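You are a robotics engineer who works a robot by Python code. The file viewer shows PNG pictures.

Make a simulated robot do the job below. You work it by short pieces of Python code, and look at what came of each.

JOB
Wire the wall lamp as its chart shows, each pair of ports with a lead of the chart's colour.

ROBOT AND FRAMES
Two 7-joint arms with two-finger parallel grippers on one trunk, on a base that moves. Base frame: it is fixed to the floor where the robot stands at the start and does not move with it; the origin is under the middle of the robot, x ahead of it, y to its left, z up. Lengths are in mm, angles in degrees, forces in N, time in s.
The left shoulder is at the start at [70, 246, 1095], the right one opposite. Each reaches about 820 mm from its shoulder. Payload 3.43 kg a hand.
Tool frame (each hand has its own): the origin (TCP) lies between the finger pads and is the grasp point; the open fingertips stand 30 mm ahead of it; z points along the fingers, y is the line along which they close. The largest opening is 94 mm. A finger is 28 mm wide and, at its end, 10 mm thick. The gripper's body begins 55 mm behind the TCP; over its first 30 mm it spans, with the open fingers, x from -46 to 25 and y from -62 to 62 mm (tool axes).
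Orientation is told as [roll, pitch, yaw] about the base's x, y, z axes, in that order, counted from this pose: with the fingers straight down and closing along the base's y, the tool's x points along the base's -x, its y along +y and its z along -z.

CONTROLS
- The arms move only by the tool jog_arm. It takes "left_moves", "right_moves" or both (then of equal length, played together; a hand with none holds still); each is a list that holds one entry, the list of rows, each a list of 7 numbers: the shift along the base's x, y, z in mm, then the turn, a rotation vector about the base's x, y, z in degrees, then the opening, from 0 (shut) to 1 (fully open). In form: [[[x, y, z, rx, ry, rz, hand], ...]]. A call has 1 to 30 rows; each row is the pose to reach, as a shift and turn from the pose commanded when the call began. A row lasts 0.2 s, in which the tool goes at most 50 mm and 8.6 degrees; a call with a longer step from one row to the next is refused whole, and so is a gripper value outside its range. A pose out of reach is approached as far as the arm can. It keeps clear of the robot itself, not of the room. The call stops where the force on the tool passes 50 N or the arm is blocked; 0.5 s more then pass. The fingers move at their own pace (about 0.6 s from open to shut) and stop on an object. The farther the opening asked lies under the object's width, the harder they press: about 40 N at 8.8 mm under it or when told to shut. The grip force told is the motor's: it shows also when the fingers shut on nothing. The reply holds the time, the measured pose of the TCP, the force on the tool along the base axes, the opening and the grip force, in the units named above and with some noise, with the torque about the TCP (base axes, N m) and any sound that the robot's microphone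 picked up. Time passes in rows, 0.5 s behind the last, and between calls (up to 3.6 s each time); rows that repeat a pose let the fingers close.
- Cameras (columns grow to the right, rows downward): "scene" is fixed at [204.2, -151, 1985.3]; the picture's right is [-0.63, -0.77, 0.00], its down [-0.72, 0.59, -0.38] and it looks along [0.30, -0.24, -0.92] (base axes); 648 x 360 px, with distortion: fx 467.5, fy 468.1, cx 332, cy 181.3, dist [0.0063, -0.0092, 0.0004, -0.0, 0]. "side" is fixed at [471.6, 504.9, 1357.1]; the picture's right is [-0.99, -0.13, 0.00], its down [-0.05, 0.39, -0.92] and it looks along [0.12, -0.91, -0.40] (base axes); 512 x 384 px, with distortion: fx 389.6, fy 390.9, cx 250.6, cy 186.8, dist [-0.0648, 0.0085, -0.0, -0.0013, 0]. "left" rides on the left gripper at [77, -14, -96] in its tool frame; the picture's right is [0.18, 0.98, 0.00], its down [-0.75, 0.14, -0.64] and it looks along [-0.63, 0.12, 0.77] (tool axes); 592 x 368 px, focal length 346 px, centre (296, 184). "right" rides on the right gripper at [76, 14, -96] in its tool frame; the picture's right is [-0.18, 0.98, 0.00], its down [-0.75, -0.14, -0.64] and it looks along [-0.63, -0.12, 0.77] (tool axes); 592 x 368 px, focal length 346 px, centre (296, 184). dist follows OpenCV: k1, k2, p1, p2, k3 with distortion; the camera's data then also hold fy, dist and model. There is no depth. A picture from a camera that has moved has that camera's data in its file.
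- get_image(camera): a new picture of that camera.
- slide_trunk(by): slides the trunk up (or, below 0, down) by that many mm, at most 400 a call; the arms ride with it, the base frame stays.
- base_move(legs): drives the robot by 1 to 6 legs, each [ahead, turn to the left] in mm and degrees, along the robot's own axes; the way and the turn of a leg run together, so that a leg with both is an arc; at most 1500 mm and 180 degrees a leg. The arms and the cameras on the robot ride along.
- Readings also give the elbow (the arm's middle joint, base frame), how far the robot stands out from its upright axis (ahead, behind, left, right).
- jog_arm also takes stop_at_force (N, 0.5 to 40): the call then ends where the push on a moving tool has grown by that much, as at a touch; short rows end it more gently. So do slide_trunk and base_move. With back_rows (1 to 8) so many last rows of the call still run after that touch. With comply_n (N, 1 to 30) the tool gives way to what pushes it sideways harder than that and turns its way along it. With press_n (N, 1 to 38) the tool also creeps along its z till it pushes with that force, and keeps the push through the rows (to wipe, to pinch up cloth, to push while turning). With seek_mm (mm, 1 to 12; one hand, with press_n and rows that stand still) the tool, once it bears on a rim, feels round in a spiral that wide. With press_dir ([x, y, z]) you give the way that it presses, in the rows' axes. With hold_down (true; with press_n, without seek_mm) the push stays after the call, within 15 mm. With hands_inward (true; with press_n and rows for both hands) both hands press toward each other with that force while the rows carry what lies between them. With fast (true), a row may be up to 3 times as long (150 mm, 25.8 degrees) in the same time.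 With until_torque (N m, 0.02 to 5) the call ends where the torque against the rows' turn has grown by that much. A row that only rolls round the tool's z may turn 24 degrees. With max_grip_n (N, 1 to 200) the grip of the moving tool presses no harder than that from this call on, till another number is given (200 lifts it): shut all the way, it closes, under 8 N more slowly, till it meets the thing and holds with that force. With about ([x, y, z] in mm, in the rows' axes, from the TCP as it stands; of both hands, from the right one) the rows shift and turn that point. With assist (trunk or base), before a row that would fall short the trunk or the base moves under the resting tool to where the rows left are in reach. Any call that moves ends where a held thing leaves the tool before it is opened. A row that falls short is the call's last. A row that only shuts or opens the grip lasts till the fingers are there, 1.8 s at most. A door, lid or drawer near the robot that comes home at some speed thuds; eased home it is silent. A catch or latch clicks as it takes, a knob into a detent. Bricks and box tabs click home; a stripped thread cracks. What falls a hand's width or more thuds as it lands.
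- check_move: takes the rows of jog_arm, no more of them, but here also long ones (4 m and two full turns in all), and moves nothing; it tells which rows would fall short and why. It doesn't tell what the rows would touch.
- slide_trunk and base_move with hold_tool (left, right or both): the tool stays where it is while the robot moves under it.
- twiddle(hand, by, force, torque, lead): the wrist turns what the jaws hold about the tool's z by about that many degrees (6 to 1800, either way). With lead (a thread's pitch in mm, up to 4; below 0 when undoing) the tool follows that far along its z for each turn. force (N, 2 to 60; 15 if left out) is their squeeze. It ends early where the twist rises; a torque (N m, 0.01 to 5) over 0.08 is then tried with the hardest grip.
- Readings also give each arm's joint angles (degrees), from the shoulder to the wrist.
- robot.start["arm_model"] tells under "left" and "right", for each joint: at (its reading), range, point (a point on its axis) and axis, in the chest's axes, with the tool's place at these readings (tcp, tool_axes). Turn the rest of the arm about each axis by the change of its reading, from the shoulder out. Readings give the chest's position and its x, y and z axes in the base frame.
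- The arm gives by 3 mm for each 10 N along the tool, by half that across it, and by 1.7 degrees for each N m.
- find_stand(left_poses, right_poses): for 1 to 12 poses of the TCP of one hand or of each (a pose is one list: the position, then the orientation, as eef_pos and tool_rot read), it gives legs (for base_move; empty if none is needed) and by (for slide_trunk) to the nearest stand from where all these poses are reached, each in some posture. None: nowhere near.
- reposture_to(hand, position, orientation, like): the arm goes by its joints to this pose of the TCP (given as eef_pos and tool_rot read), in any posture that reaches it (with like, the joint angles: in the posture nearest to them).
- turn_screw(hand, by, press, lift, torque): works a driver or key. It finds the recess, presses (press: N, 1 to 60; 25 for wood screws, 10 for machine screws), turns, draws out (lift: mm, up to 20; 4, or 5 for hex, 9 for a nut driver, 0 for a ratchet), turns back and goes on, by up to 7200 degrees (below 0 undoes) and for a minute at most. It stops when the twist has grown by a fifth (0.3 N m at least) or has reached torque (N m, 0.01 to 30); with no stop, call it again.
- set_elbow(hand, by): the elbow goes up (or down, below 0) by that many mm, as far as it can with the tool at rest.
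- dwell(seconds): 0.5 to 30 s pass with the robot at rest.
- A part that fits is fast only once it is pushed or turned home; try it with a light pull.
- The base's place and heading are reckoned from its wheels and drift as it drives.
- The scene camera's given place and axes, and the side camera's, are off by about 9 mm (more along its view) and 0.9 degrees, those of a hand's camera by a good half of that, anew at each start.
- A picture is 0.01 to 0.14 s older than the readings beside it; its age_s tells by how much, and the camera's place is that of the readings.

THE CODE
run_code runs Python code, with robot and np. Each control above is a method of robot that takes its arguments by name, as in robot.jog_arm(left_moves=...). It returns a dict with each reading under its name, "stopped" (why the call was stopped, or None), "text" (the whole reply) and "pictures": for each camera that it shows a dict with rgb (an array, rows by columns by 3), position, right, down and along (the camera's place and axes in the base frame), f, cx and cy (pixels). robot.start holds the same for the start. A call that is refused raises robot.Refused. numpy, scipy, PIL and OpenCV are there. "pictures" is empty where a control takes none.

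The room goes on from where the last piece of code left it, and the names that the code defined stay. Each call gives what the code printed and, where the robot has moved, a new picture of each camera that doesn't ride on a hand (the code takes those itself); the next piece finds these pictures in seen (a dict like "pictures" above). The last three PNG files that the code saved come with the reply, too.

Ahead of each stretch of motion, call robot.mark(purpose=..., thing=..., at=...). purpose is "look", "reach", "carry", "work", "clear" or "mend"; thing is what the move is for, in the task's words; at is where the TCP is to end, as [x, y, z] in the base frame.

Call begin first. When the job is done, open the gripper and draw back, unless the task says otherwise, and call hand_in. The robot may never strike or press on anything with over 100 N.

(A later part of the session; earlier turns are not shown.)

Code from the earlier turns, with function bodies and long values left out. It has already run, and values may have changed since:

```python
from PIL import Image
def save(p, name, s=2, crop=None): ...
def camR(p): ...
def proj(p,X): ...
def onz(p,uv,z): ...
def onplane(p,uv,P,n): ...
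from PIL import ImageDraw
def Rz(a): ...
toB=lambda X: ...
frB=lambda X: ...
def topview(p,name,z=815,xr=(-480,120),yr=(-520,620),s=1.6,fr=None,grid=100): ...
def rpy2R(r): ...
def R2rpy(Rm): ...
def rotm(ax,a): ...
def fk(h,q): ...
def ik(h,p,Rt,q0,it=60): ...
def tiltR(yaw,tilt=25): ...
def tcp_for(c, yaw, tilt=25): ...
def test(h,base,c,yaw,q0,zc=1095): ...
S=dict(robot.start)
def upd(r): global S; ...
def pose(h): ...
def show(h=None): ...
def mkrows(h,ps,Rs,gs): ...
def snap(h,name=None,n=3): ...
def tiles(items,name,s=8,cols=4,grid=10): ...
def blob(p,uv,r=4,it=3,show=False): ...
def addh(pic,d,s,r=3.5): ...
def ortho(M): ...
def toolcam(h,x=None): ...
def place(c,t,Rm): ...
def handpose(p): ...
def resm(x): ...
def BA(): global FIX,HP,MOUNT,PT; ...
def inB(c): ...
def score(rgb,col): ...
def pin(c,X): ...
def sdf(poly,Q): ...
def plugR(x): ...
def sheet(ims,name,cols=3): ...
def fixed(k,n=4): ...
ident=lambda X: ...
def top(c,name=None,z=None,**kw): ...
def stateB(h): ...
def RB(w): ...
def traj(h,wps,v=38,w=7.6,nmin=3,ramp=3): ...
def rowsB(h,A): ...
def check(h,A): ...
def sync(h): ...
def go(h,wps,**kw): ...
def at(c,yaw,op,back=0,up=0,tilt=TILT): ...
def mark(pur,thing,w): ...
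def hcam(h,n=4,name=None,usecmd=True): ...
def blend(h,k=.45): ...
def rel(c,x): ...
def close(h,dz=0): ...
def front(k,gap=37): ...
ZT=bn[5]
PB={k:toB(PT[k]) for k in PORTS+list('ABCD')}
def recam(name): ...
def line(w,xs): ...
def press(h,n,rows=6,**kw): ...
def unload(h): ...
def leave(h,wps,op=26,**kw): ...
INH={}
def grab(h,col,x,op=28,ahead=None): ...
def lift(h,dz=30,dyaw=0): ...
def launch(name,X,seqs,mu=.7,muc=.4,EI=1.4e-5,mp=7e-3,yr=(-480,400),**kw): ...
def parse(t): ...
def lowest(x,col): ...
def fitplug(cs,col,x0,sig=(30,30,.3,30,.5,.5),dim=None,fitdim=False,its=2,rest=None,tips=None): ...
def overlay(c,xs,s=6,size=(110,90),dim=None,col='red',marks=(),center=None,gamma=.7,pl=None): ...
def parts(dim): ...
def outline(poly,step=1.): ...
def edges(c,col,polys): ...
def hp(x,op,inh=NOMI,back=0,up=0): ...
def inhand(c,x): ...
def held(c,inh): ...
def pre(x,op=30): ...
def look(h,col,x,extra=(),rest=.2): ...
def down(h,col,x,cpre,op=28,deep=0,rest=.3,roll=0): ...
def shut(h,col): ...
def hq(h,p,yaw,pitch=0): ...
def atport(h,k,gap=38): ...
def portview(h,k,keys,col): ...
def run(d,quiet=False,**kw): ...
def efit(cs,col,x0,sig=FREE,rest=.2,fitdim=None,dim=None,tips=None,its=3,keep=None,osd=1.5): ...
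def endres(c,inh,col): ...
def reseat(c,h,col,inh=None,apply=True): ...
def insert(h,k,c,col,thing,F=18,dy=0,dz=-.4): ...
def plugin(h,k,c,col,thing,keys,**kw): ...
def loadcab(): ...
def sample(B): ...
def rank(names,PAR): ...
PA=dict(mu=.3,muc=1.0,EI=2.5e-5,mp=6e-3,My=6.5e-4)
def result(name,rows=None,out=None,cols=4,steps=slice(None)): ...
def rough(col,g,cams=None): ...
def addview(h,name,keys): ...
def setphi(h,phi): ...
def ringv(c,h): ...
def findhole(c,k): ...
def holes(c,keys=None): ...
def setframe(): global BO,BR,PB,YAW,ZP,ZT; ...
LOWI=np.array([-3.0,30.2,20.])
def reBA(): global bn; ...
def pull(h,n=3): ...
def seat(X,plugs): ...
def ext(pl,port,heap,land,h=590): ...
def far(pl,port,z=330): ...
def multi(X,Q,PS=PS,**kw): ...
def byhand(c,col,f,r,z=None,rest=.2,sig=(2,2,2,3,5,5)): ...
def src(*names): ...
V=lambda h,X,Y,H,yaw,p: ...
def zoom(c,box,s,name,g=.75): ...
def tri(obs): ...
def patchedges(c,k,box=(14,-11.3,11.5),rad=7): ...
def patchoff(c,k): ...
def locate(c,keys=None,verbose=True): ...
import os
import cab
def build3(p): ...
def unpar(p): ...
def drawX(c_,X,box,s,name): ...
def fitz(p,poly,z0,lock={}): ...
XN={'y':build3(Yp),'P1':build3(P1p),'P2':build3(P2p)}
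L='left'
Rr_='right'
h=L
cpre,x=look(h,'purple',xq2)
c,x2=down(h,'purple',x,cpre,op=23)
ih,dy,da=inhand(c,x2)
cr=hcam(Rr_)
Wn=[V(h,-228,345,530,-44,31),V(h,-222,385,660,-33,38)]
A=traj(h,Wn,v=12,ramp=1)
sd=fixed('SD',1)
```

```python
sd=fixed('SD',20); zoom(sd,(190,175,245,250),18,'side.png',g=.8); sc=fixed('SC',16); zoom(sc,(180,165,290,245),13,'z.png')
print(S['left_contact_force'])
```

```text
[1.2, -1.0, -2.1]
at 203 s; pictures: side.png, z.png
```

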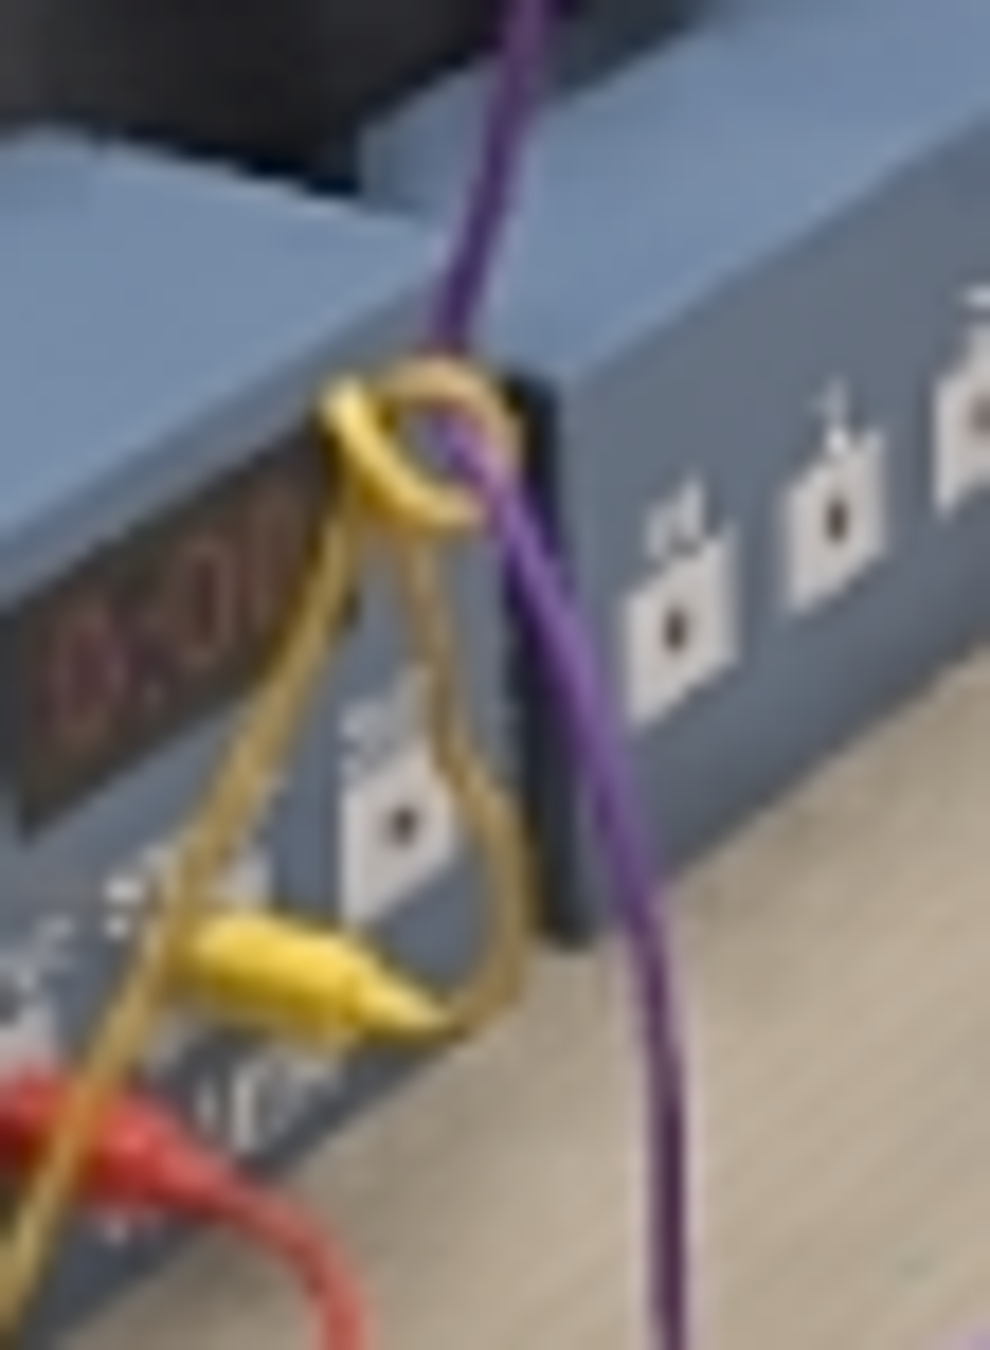

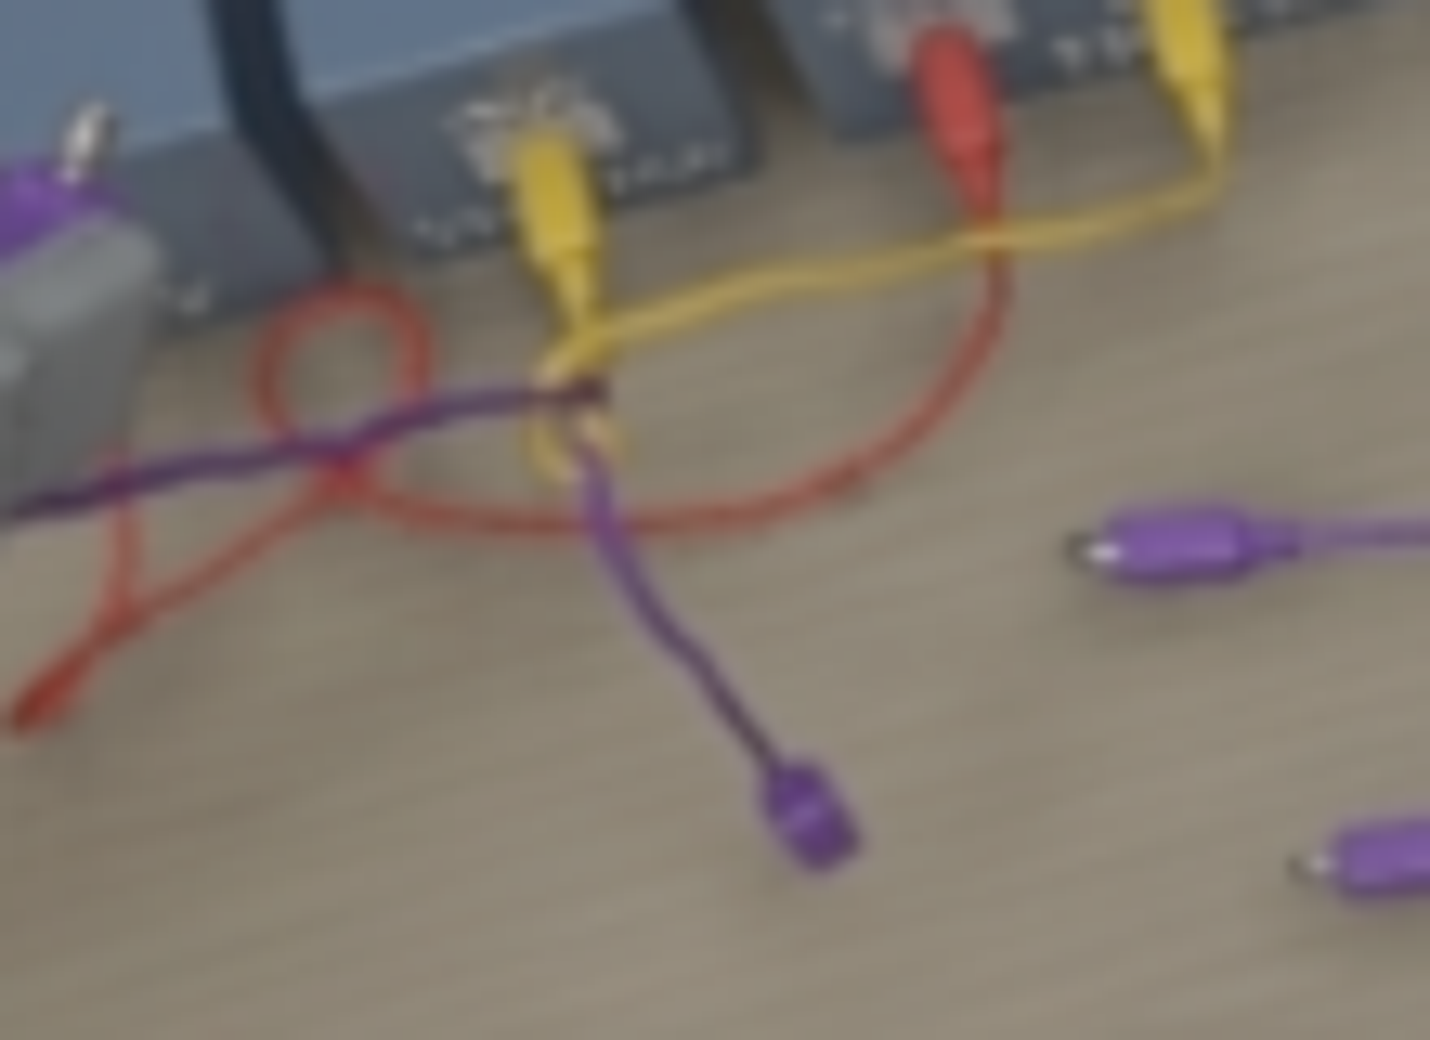

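```python
a_=lambda u,v:np.array([190+u/18,175+v/18]); b_=lambda u,v:np.array([180+u/13,165+v/13])
for n,s_,t_ in [('hook',a_(440,400),b_(598,392)),('eye bottom',a_(440,520),b_(560,470)),('eye right',a_(505,440),b_(612,445)),('eye left',a_(345,405),b_(555,370)),('Q1',np.array([120+452/4,1042/4]),b_(812,815)),('tail mid',a_(660,980),b_(640,610))]:
    X,res=tri([(sd,s_),(sc,t_)]); print(n,(X-[0,0,ZT]).round(0),res)
print(sd['position'])
c=hcam(h); reseat(c,h,'purple',apply=False); sheet([overlay(c,[held(c,INH[h])],col='purple',size=(130,120),s=5)],'g.png'); save(c,'left.png',2)
```

```text
hook [-127.  323.  206.] [array([-0.1, -0. ]), array([0.1, 0.1])]
eye bottom [-134.  333.  197.] [array([0.1, 0. ]), array([-0.1, -0.1])]
eye right [-136.  323.  203.] [array([-0.1, -0.1]), array([0.1, 0.1])]
eye left [-120.  329.  206.] [array([0.4, 0.2]), array([-0.3, -0.3])]
Q1 [-163.  320.   65.] [array([-1.3, -0.6]), array([0.7, 1. ])]
tail mid [-150.  329.  145.] [array([-3.6, -1.6]), array([2.1, 2.9])]
[-559.33  904.26 1356.97]
end residuals [ 0.67 -0.62] (7, 5) -> [-1.94 31.07 17.47]
at 203 s; pictures: g.png, left.png
```

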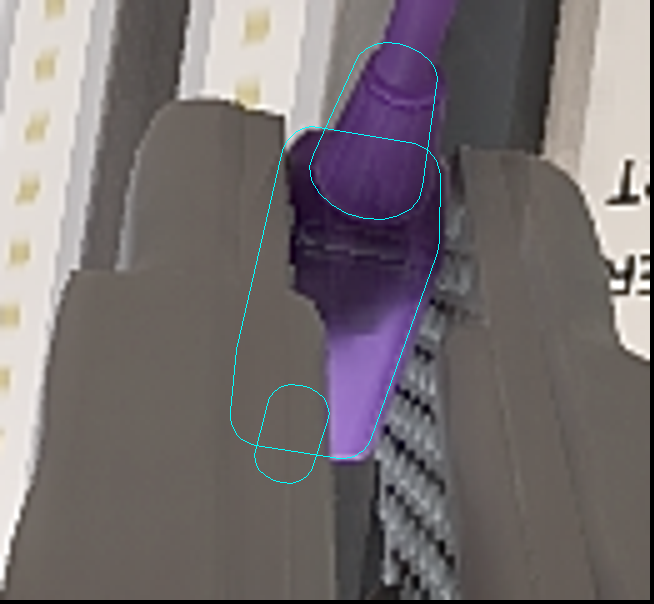

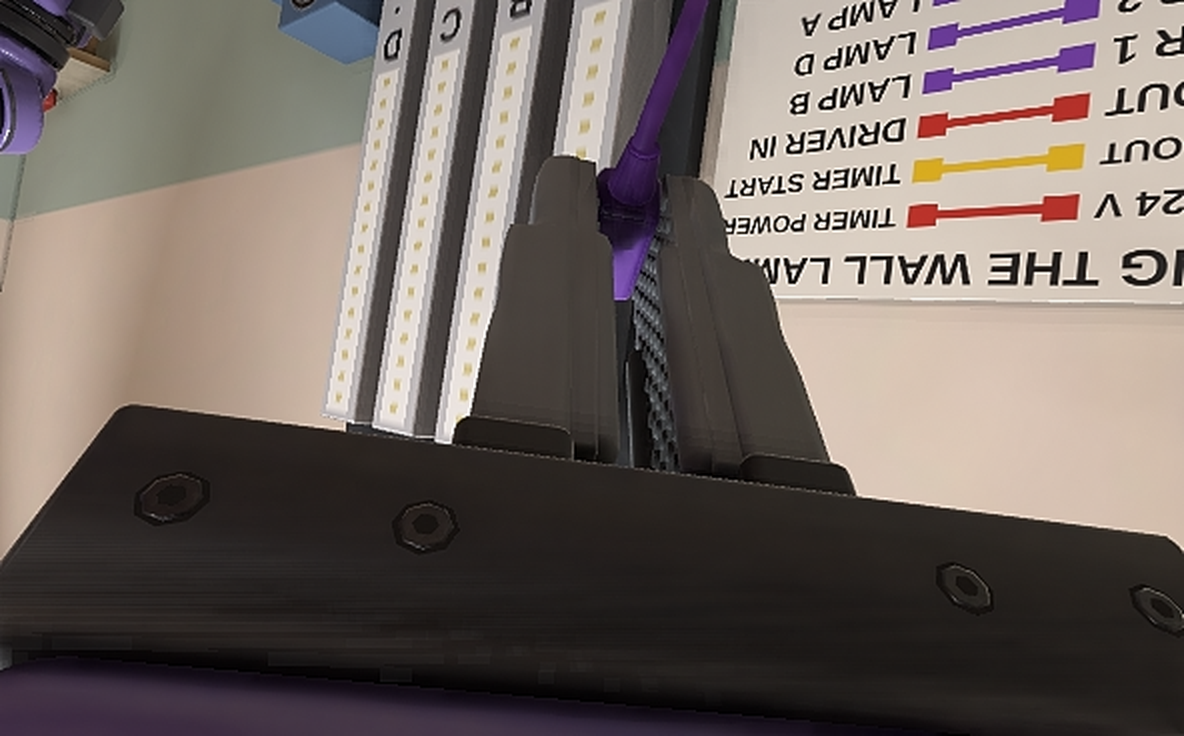

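```python
open('run2.py','w').write('''
import sys,pickle,numpy as np,cab
from scipy.interpolate import PchipInterpolator
name=sys.argv[1]; J=pickle.load(open(name+'.in','rb')); W=J['W']; B=len(W); N=cab.N
s=cab.Sim(J['X'],B,mu=J['mu'],muc=J['muc'],EI=J['EI'],mp=J['mp'],My=J['My'])
if 'x0' in J:
    s.x[:]=np.concatenate([a[0] for a in J['x0']],1); s.M[:]=np.concatenate([a[1] for a in J['x0']],1)[:,1:-1]
for pl in J['fixed']:
    for b in range(B): s.fix[s.nodes(b,cab.PLG[pl])]=True
if 'x0' not in J: s.settle(.2)
tr=[]
for b in range(B):
    for pl,w in W[b].items():
        ii=s.nodes(b,cab.PLG[pl]); p=s.pose(b,cab.PLG[pl]); w=np.array(w,float); p[3]+=360*round((w[0,4]-p[3])/360); w=np.r_[[np.r_[0,p]],w]
        tr.append((ii,PchipInterpolator(w[:,0],w[:,1:]),w[-1,0])); s.fix[ii]=True
T=max(t[2] for t in tr)+.1; h=16*s.dt; s.vf=np.zeros_like(s.x); Tf=np.zeros(s.n-1); rec=[]
for i in range(int(T/h)):
    for ii,F,te in tr:
        w=F(min((i+1)*h,te)); y,pt=np.radians(w[3:]); d=np.array([np.cos(y)*np.cos(pt),np.sin(y)*np.cos(pt),np.sin(pt)])
        s.vf[:,ii]=((w[:3]+np.outer([22,8,-8,-24],d)).T/1000-s.x[:,ii])/h
    s.pairs()
    for _ in range(16): s.step()
    Tf+=.1*(s.T*((s.j>3)&(s.j<N-5))[:-1]-Tf)
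    if i%13==0: rec.append((i*h,(s.x.T*1000).reshape(B,s.K,N,3).astype(np.float32),np.r_[Tf,0].reshape(B,s.K,N).max(2)))
M=np.c_[np.zeros(3),s.M,np.zeros(3)]
pickle.dump((rec,[(s.x[:,s.scn==b],M[:,s.scn==b]) for b in range(B)]),open(name+'.out','wb'))
''')
import pickle,subprocess,sys,time,shutil
print(shutil.which('gcc'),shutil.which('cc'))
def sim2(X,W,P,fixed_=('y1','y2'),x0=None):
    n=len(W); pr=[]; parts_=[list(range(0,n,2)),list(range(1,n,2))]
    for nm,ix in zip('ab',parts_):
        J=dict(X=X,W=[W[i] for i in ix],fixed=list(fixed_),**{k:np.array([P[i][k] for i in ix]) for k in PA})
        if x0: J['x0']=[x0[i] for i in ix]
        pickle.dump(J,open(nm+'.in','wb')); pr.append(subprocess.Popen([sys.executable,'run2.py',nm],env={**os.environ,'OMP_NUM_THREADS':'1','OPENBLAS_NUM_THREADS':'1'},stderr=open(nm+'.err','w')))
    t0=time.time(); [p.wait() for p in pr]; print(round(time.time()-t0),open('a.err').read()[-300:]); out=[None]*n
    for nm,ix in zip('ab',parts_):
        rec,fin=pickle.load(open(nm+'.out','rb'))
        for j,i in enumerate(ix): out[i]=dict(t=np.array([r[0] for r in rec]),x=np.array([r[1][j] for r in rec]),T=np.array([r[2][j] for r in rec]),fin=fin[j])
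    return out
def view3(x,keys,cam,box,s,title=''):
    im=Image.new('RGB',((box[2]-box[0])*s,(box[3]-box[1])*s),(200,200,200)); D=ImageDraw.Draw(im); seg=[]
    for k,xx in zip(keys,x):
        P=xx+[0,0,ZT]; u=(pin(cam,P)-box[:2])*s; dep=(P-cam['position'])@cam['along']
        for i in range(len(P)-1):
            je=min(i,len(P)-2-i); r=6.2 if je==1 else 2.7 if je==0 else 3.8 if je==2 else 2
            for t in np.arange(0,1,.125): seg.append((-(dep[i]*(1-t)+dep[i+1]*t),u[i]*(1-t)+u[i+1]*t,r*cam['f']/dep[i]*s,cab.COL[k]))
    d0=np.median([a[0] for a in seg])
    for d,u,r,col in sorted(seg,key=lambda a:a[0]):
        D.ellipse([u[0]-r,u[1]-r,u[0]+r,u[1]+r],fill=col,outline=tuple(int(.75*q) for q in col))
    D.text((2,2),title,fill=0); return im
X2={'y':XN['y'],'P2':XN['P2']}
PP=[dict(mu=.3,muc=m,EI=e,mp=mp,My=My) for e,m,mp,My in[(1e-5,1.1,7e-3,7.6e-4),(1.5e-5,1.0,6e-3,7e-4),(2.5e-5,1.0,6e-3,6.5e-4),(2.5e-5,1.5,6e-3,6.5e-4),(1e-5,.8,7e-3,7e-4),(4e-5,1.5,6e-3,6e-4),(1.5e-5,1.3,6e-3,1e-3),(.6e-5,1.,6e-3,1e-3)]]
w_=[(.3,-241,74,31,-125,0),(1.2,-240,140,170,-103,8),(2.8,-230,290,400,-57,22),(4.2,-228,340,518,-45,30)]
o1=sim2(X2,[{'P2b':w_}]*len(PP),PP)
sheet([view3(o['x'][-1],list(X2),sd,(160,170,260,280),4,'%d T%.1f'%(i,o['T'][:,1].max())) for i,o in enumerate(o1)],'s.png',4)
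```

```text
None None
16
at 203 s; pictures: s.png
```

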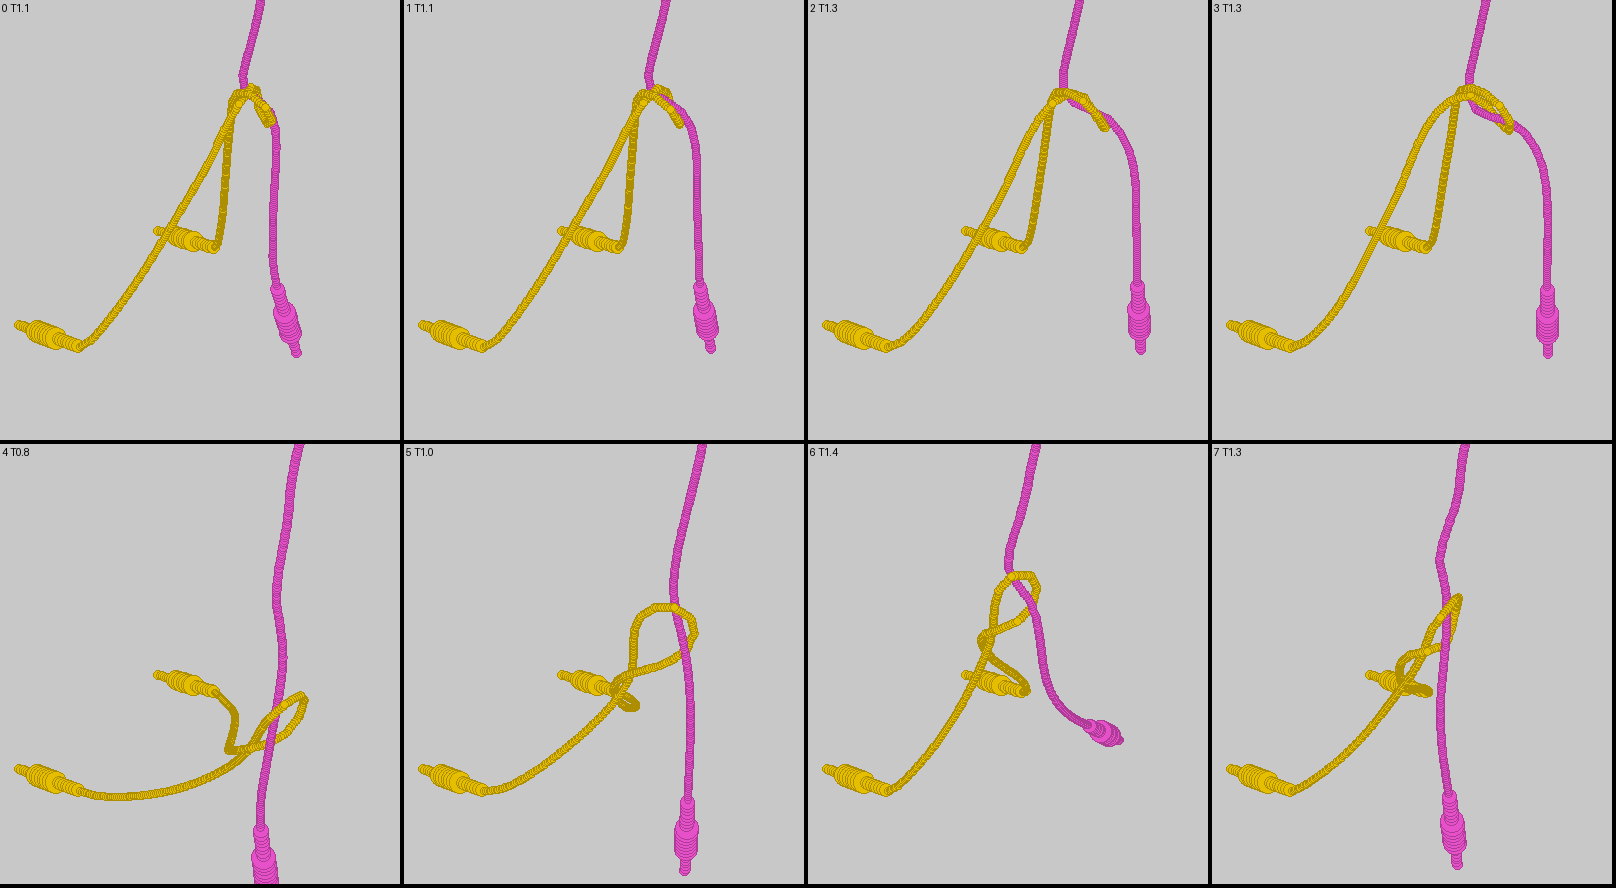

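```python
w2=[(1.2,-225,362,590,-38,34),(2.6,-222,385,670,-33,38),(3.6,-222,400,730,-33,38)]
ix=[0,1,2,3]; o2=sim2(X2,[{'P2b':w2}]*4,[PP[i] for i in ix],x0=[o1[i]['fin'] for i in ix])
ims=[]
for o in o2:
    print(o['T'][::3,1].round(1))
    for f in np.linspace(10,len(o['t'])-1,7).astype(int): ims.append(view3(o['x'][f],list(X2),sd,(190,150,245,250),4,'t%.1f T%.1f'%(o['t'][f],o['T'][f,1])))
sheet(ims,'s.png',7)
```

```text
15 
[0.1 0.5 0.4 0.3 0.2 0.2 0.2 0.2 0.2 0.2 0.2 0.3 0.3 0.3 0.3 0.4 0.4 0.5 0.7 0.8 1.  1.1 1.1 1.3 1.5]
[0.1 0.3 0.2 0.2 0.2 0.2 0.2 0.1 0.2 0.2 0.2 0.2 0.2 0.2 0.2 0.2 0.2 0.2 0.2 0.2 0.2 0.2 0.2 0.2 0.2]
[0.1 0.3 0.1 0.2 0.2 0.2 0.2 0.1 0.1 0.2 0.2 0.2 0.2 0.2 0.2 0.2 0.2 0.2 0.2 0.2 0.2 0.2 0.2 0.2 0.2]
[0.1 1.1 1.3 0.6 0.5 0.4 0.2 0.2 0.2 0.2 0.3 0.3 0.3 0.3 0.4 0.4 0.5 0.5 0.6 0.8 0.9 1.1 1.3 1.5 1.4]
at 203 s; pictures: s.png
```

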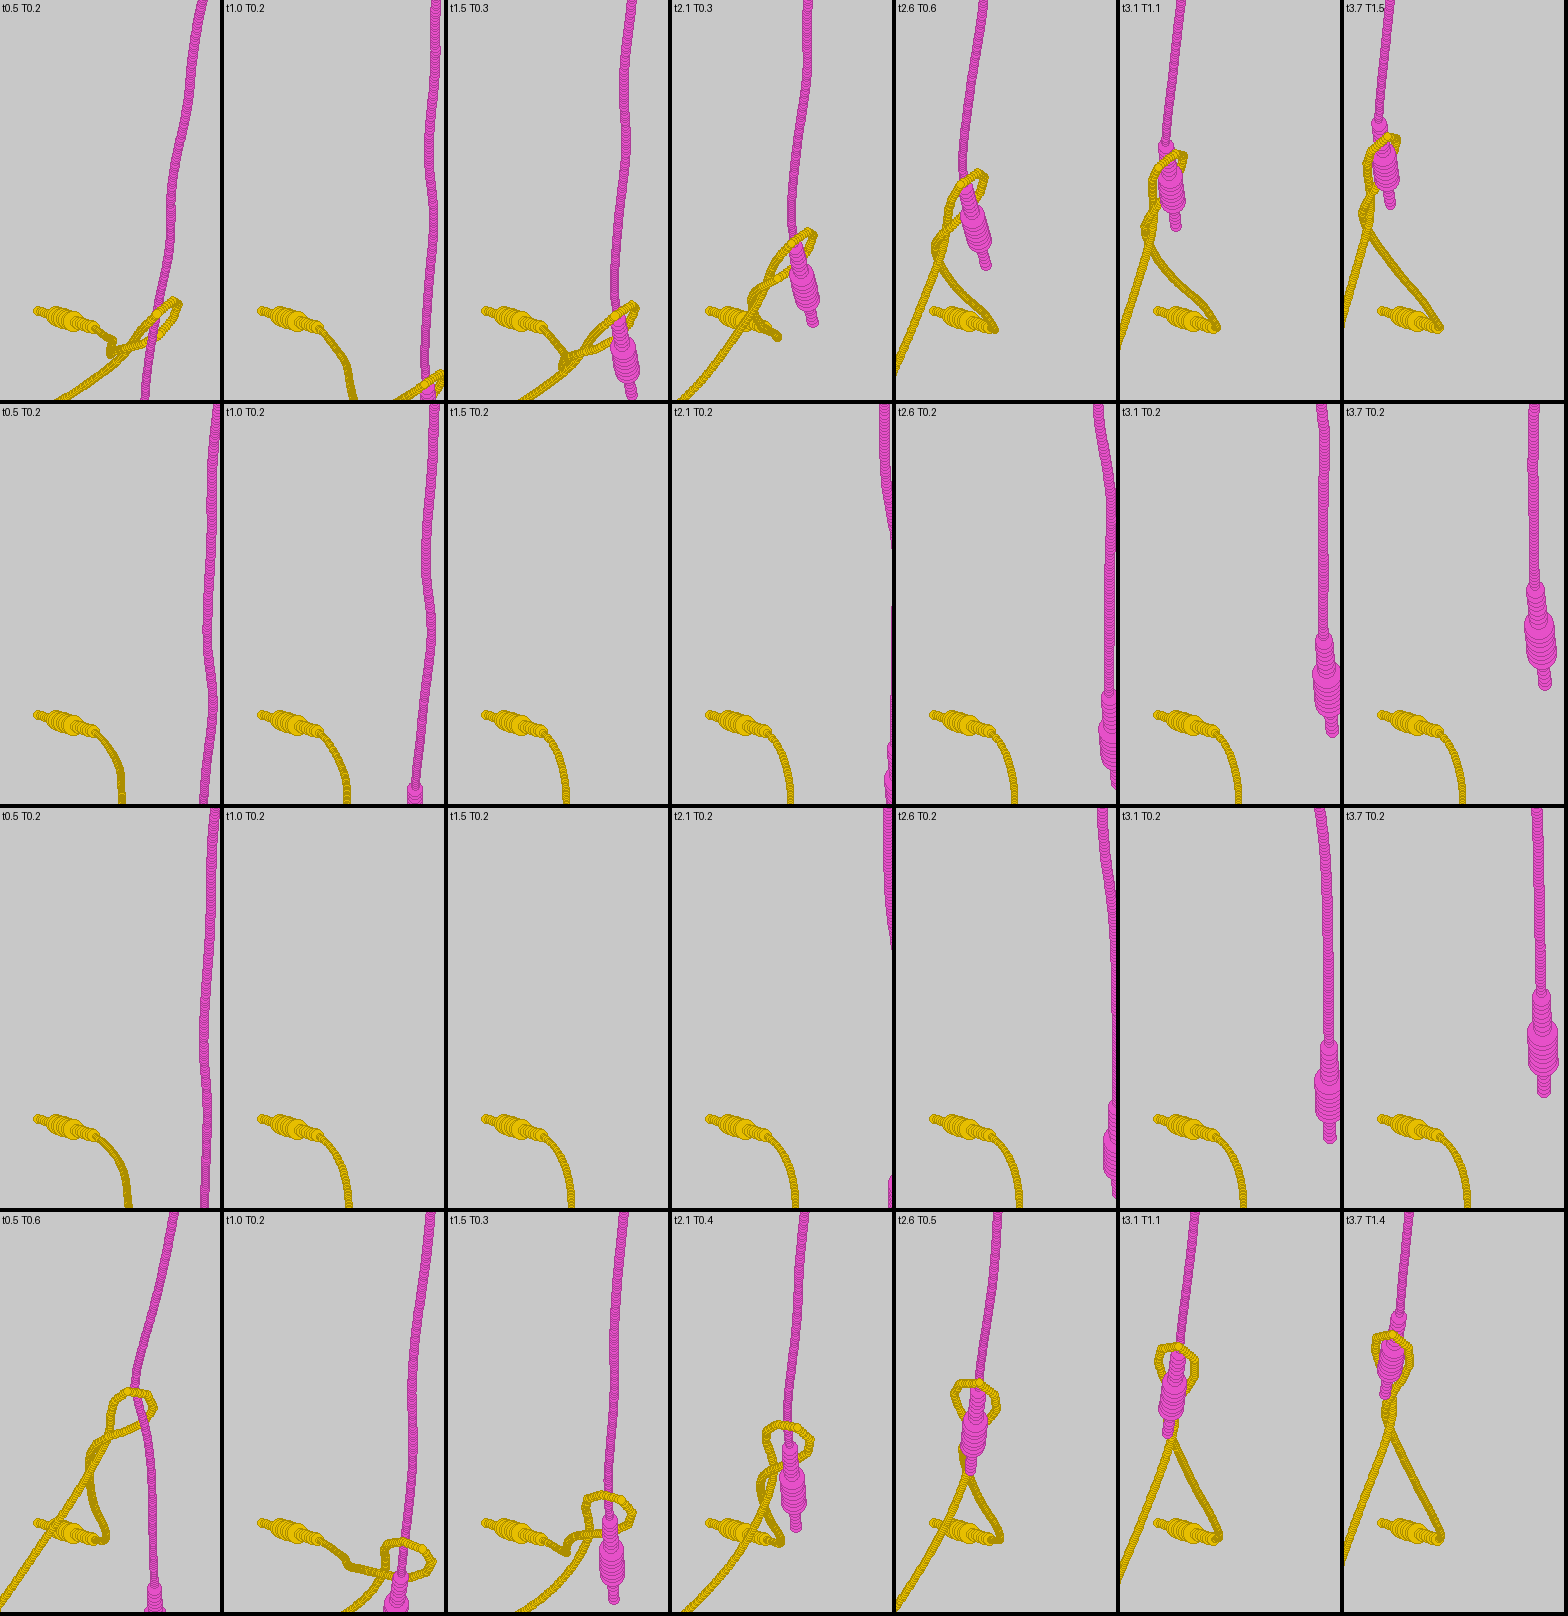

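```python
w0=stateB(h); xh=held(c,INH[h]); p0=xh[:3]-[0,0,ZT]; print(p0,xh[3:])
Wn=[V(h,p0[0]+2,p0[1]+3,p0[2]+32,-42,38)]; A=traj(h,Wn,v=4,ramp=1); print(len(A))
r=run({h:A},stop_at_force=4); blend(h)
sd=fixed('SD',10); zoom(sd,(170,165,260,285),11,'side.png',g=.8); sc=fixed('SC',10); zoom(sc,(180,165,290,245),13,'z.png')
```

```text
[-225.66  338.52  514.21] [-45.41  29.93   0.08]
8
left err [-1.3  1.6 -3.2] [ 0.2  0.5 -0. ]
left B [-244.8  361.1 1377.8] rpyB [ -0.4 -55.3 -41.7] F(B) [-0.  -0.7 -2.9] open 11.7 grip 40.7 q [153, 70, 89, 96, -20, -105, 36]
t 205.6 stopped None
at 207 s; pictures: scene, side, side.png, z.png
```

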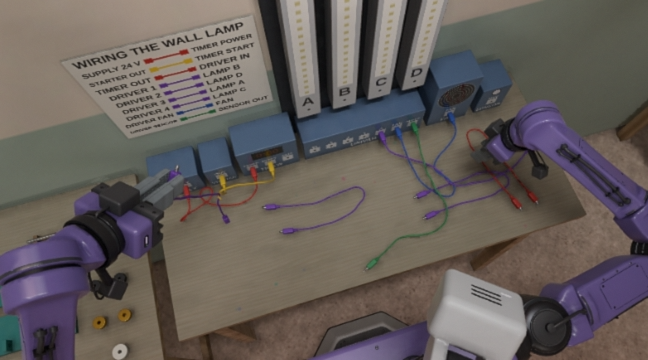

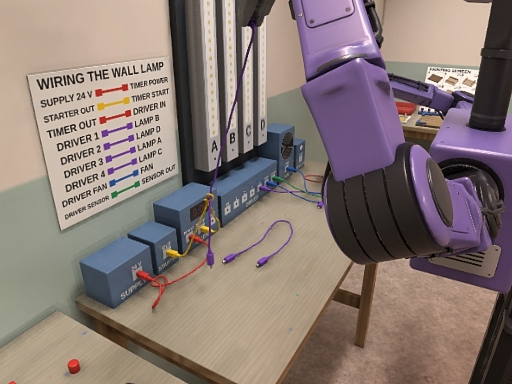

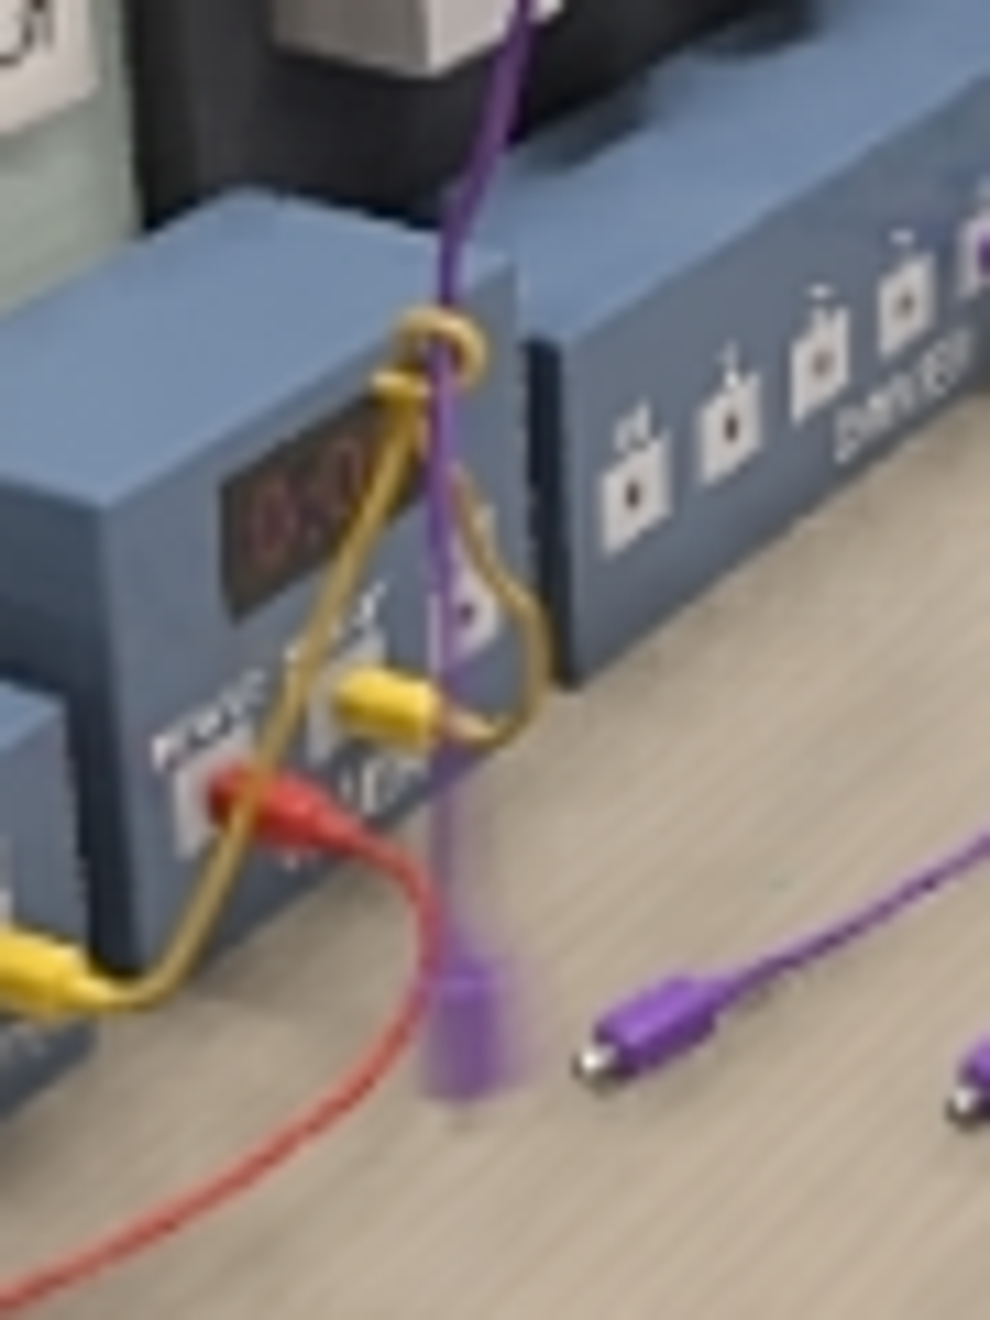

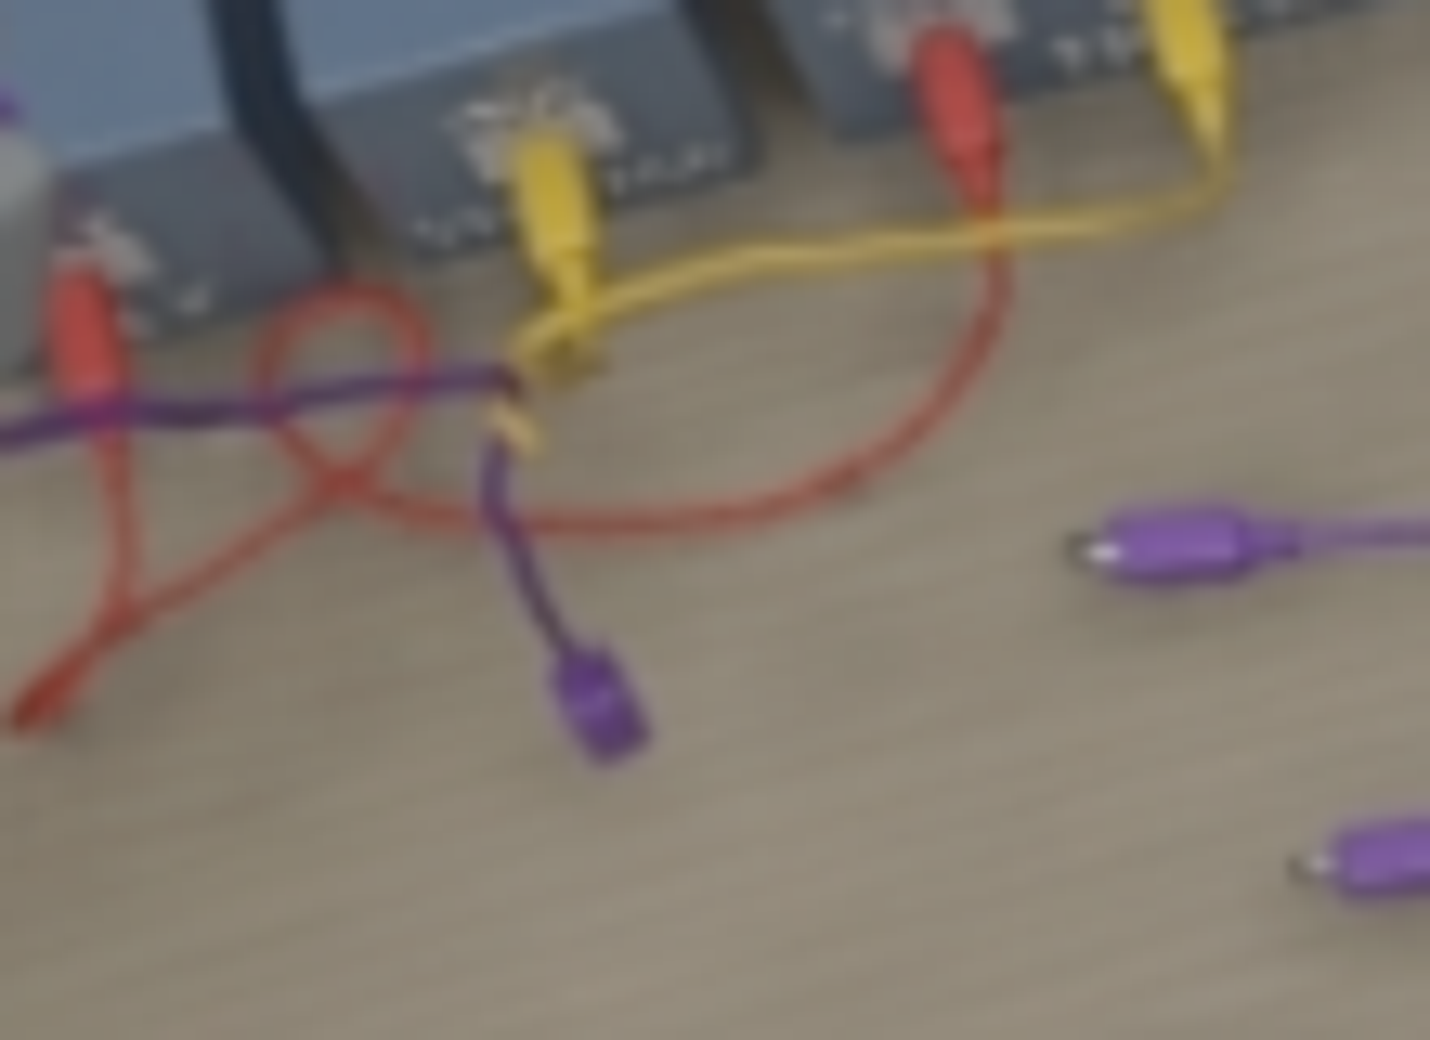

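```python
sd=fixed('SD',12); sc=fixed('SC',12); zoom(sd,(170,165,260,285),11,'side.png',g=.8)
a_=lambda u,v:np.array([170+u/11,165+v/11])
for n,s_,t_ in [('hook',a_(440,330),b_(510,410)),('Q1',a_(465,1030),b_(600,705))]:
    X,res=tri([(sd,s_),(sc,t_)]); print(n,(X-[0,0,ZT]).round(0),res)
INH[Rr_]=LOWI.copy()
for k in('d1','d2','d3','B','A'):
    print(k,end=' '); check(L,traj(L,[V(L,-230,200,330,-30,15),V(L,-150,PB[k][1]+30,max(150,PB[k][2]-ZT),-8,0),atport(L,k),atport(L,k,10)]))
for k in('din','tout'):
    print(k,end=' '); check(Rr_,traj(Rr_,[V(Rr_,-200,0,200,10,0),atport(Rr_,k),atport(Rr_,k,10)]))
xa=rough('purple',(-108,250,75),[sc]); xb=rough('purple',(-172,228,80),[sc])
for x in (xa,xb): check(Rr_,traj(Rr_,[[-200,0,1000,50,20,0,30],pre(x),hp(x,28)]))
top(sc,'top.png')
```

```text
hook [-128.  337.  216.] [array([0.7, 0.3]), array([-0.4, -0.5])]
Q1 [-133.  352.   78.] [array([-0.8, -0.3]), array([0.4, 0.6])]
d1 21 every row is in reach
d2 22 every row is in reach
d3 23 every row is in reach
B 21 left hand would fall short: row 21 (row 21: the arm would meet the robot's body; short by 4.0 mm and 0.0 degrees; the last pose is in reach with the trunk moved by 50.0 mm; with assist the robot looks for a place from which the rows are in reach)
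A 19 every row is in reach
din 18 every row is in reach
tout 19 every row is in reach
rough [-105.7   242.9   824.75   76.27   -0.      0.  ] 0.07
rough [-181.61  216.5   824.75   79.6    -0.      0.  ] 0.07
18 every row is in reach
17 every row is in reach
at 207 s; pictures: scene, side, side.png, top.png
```

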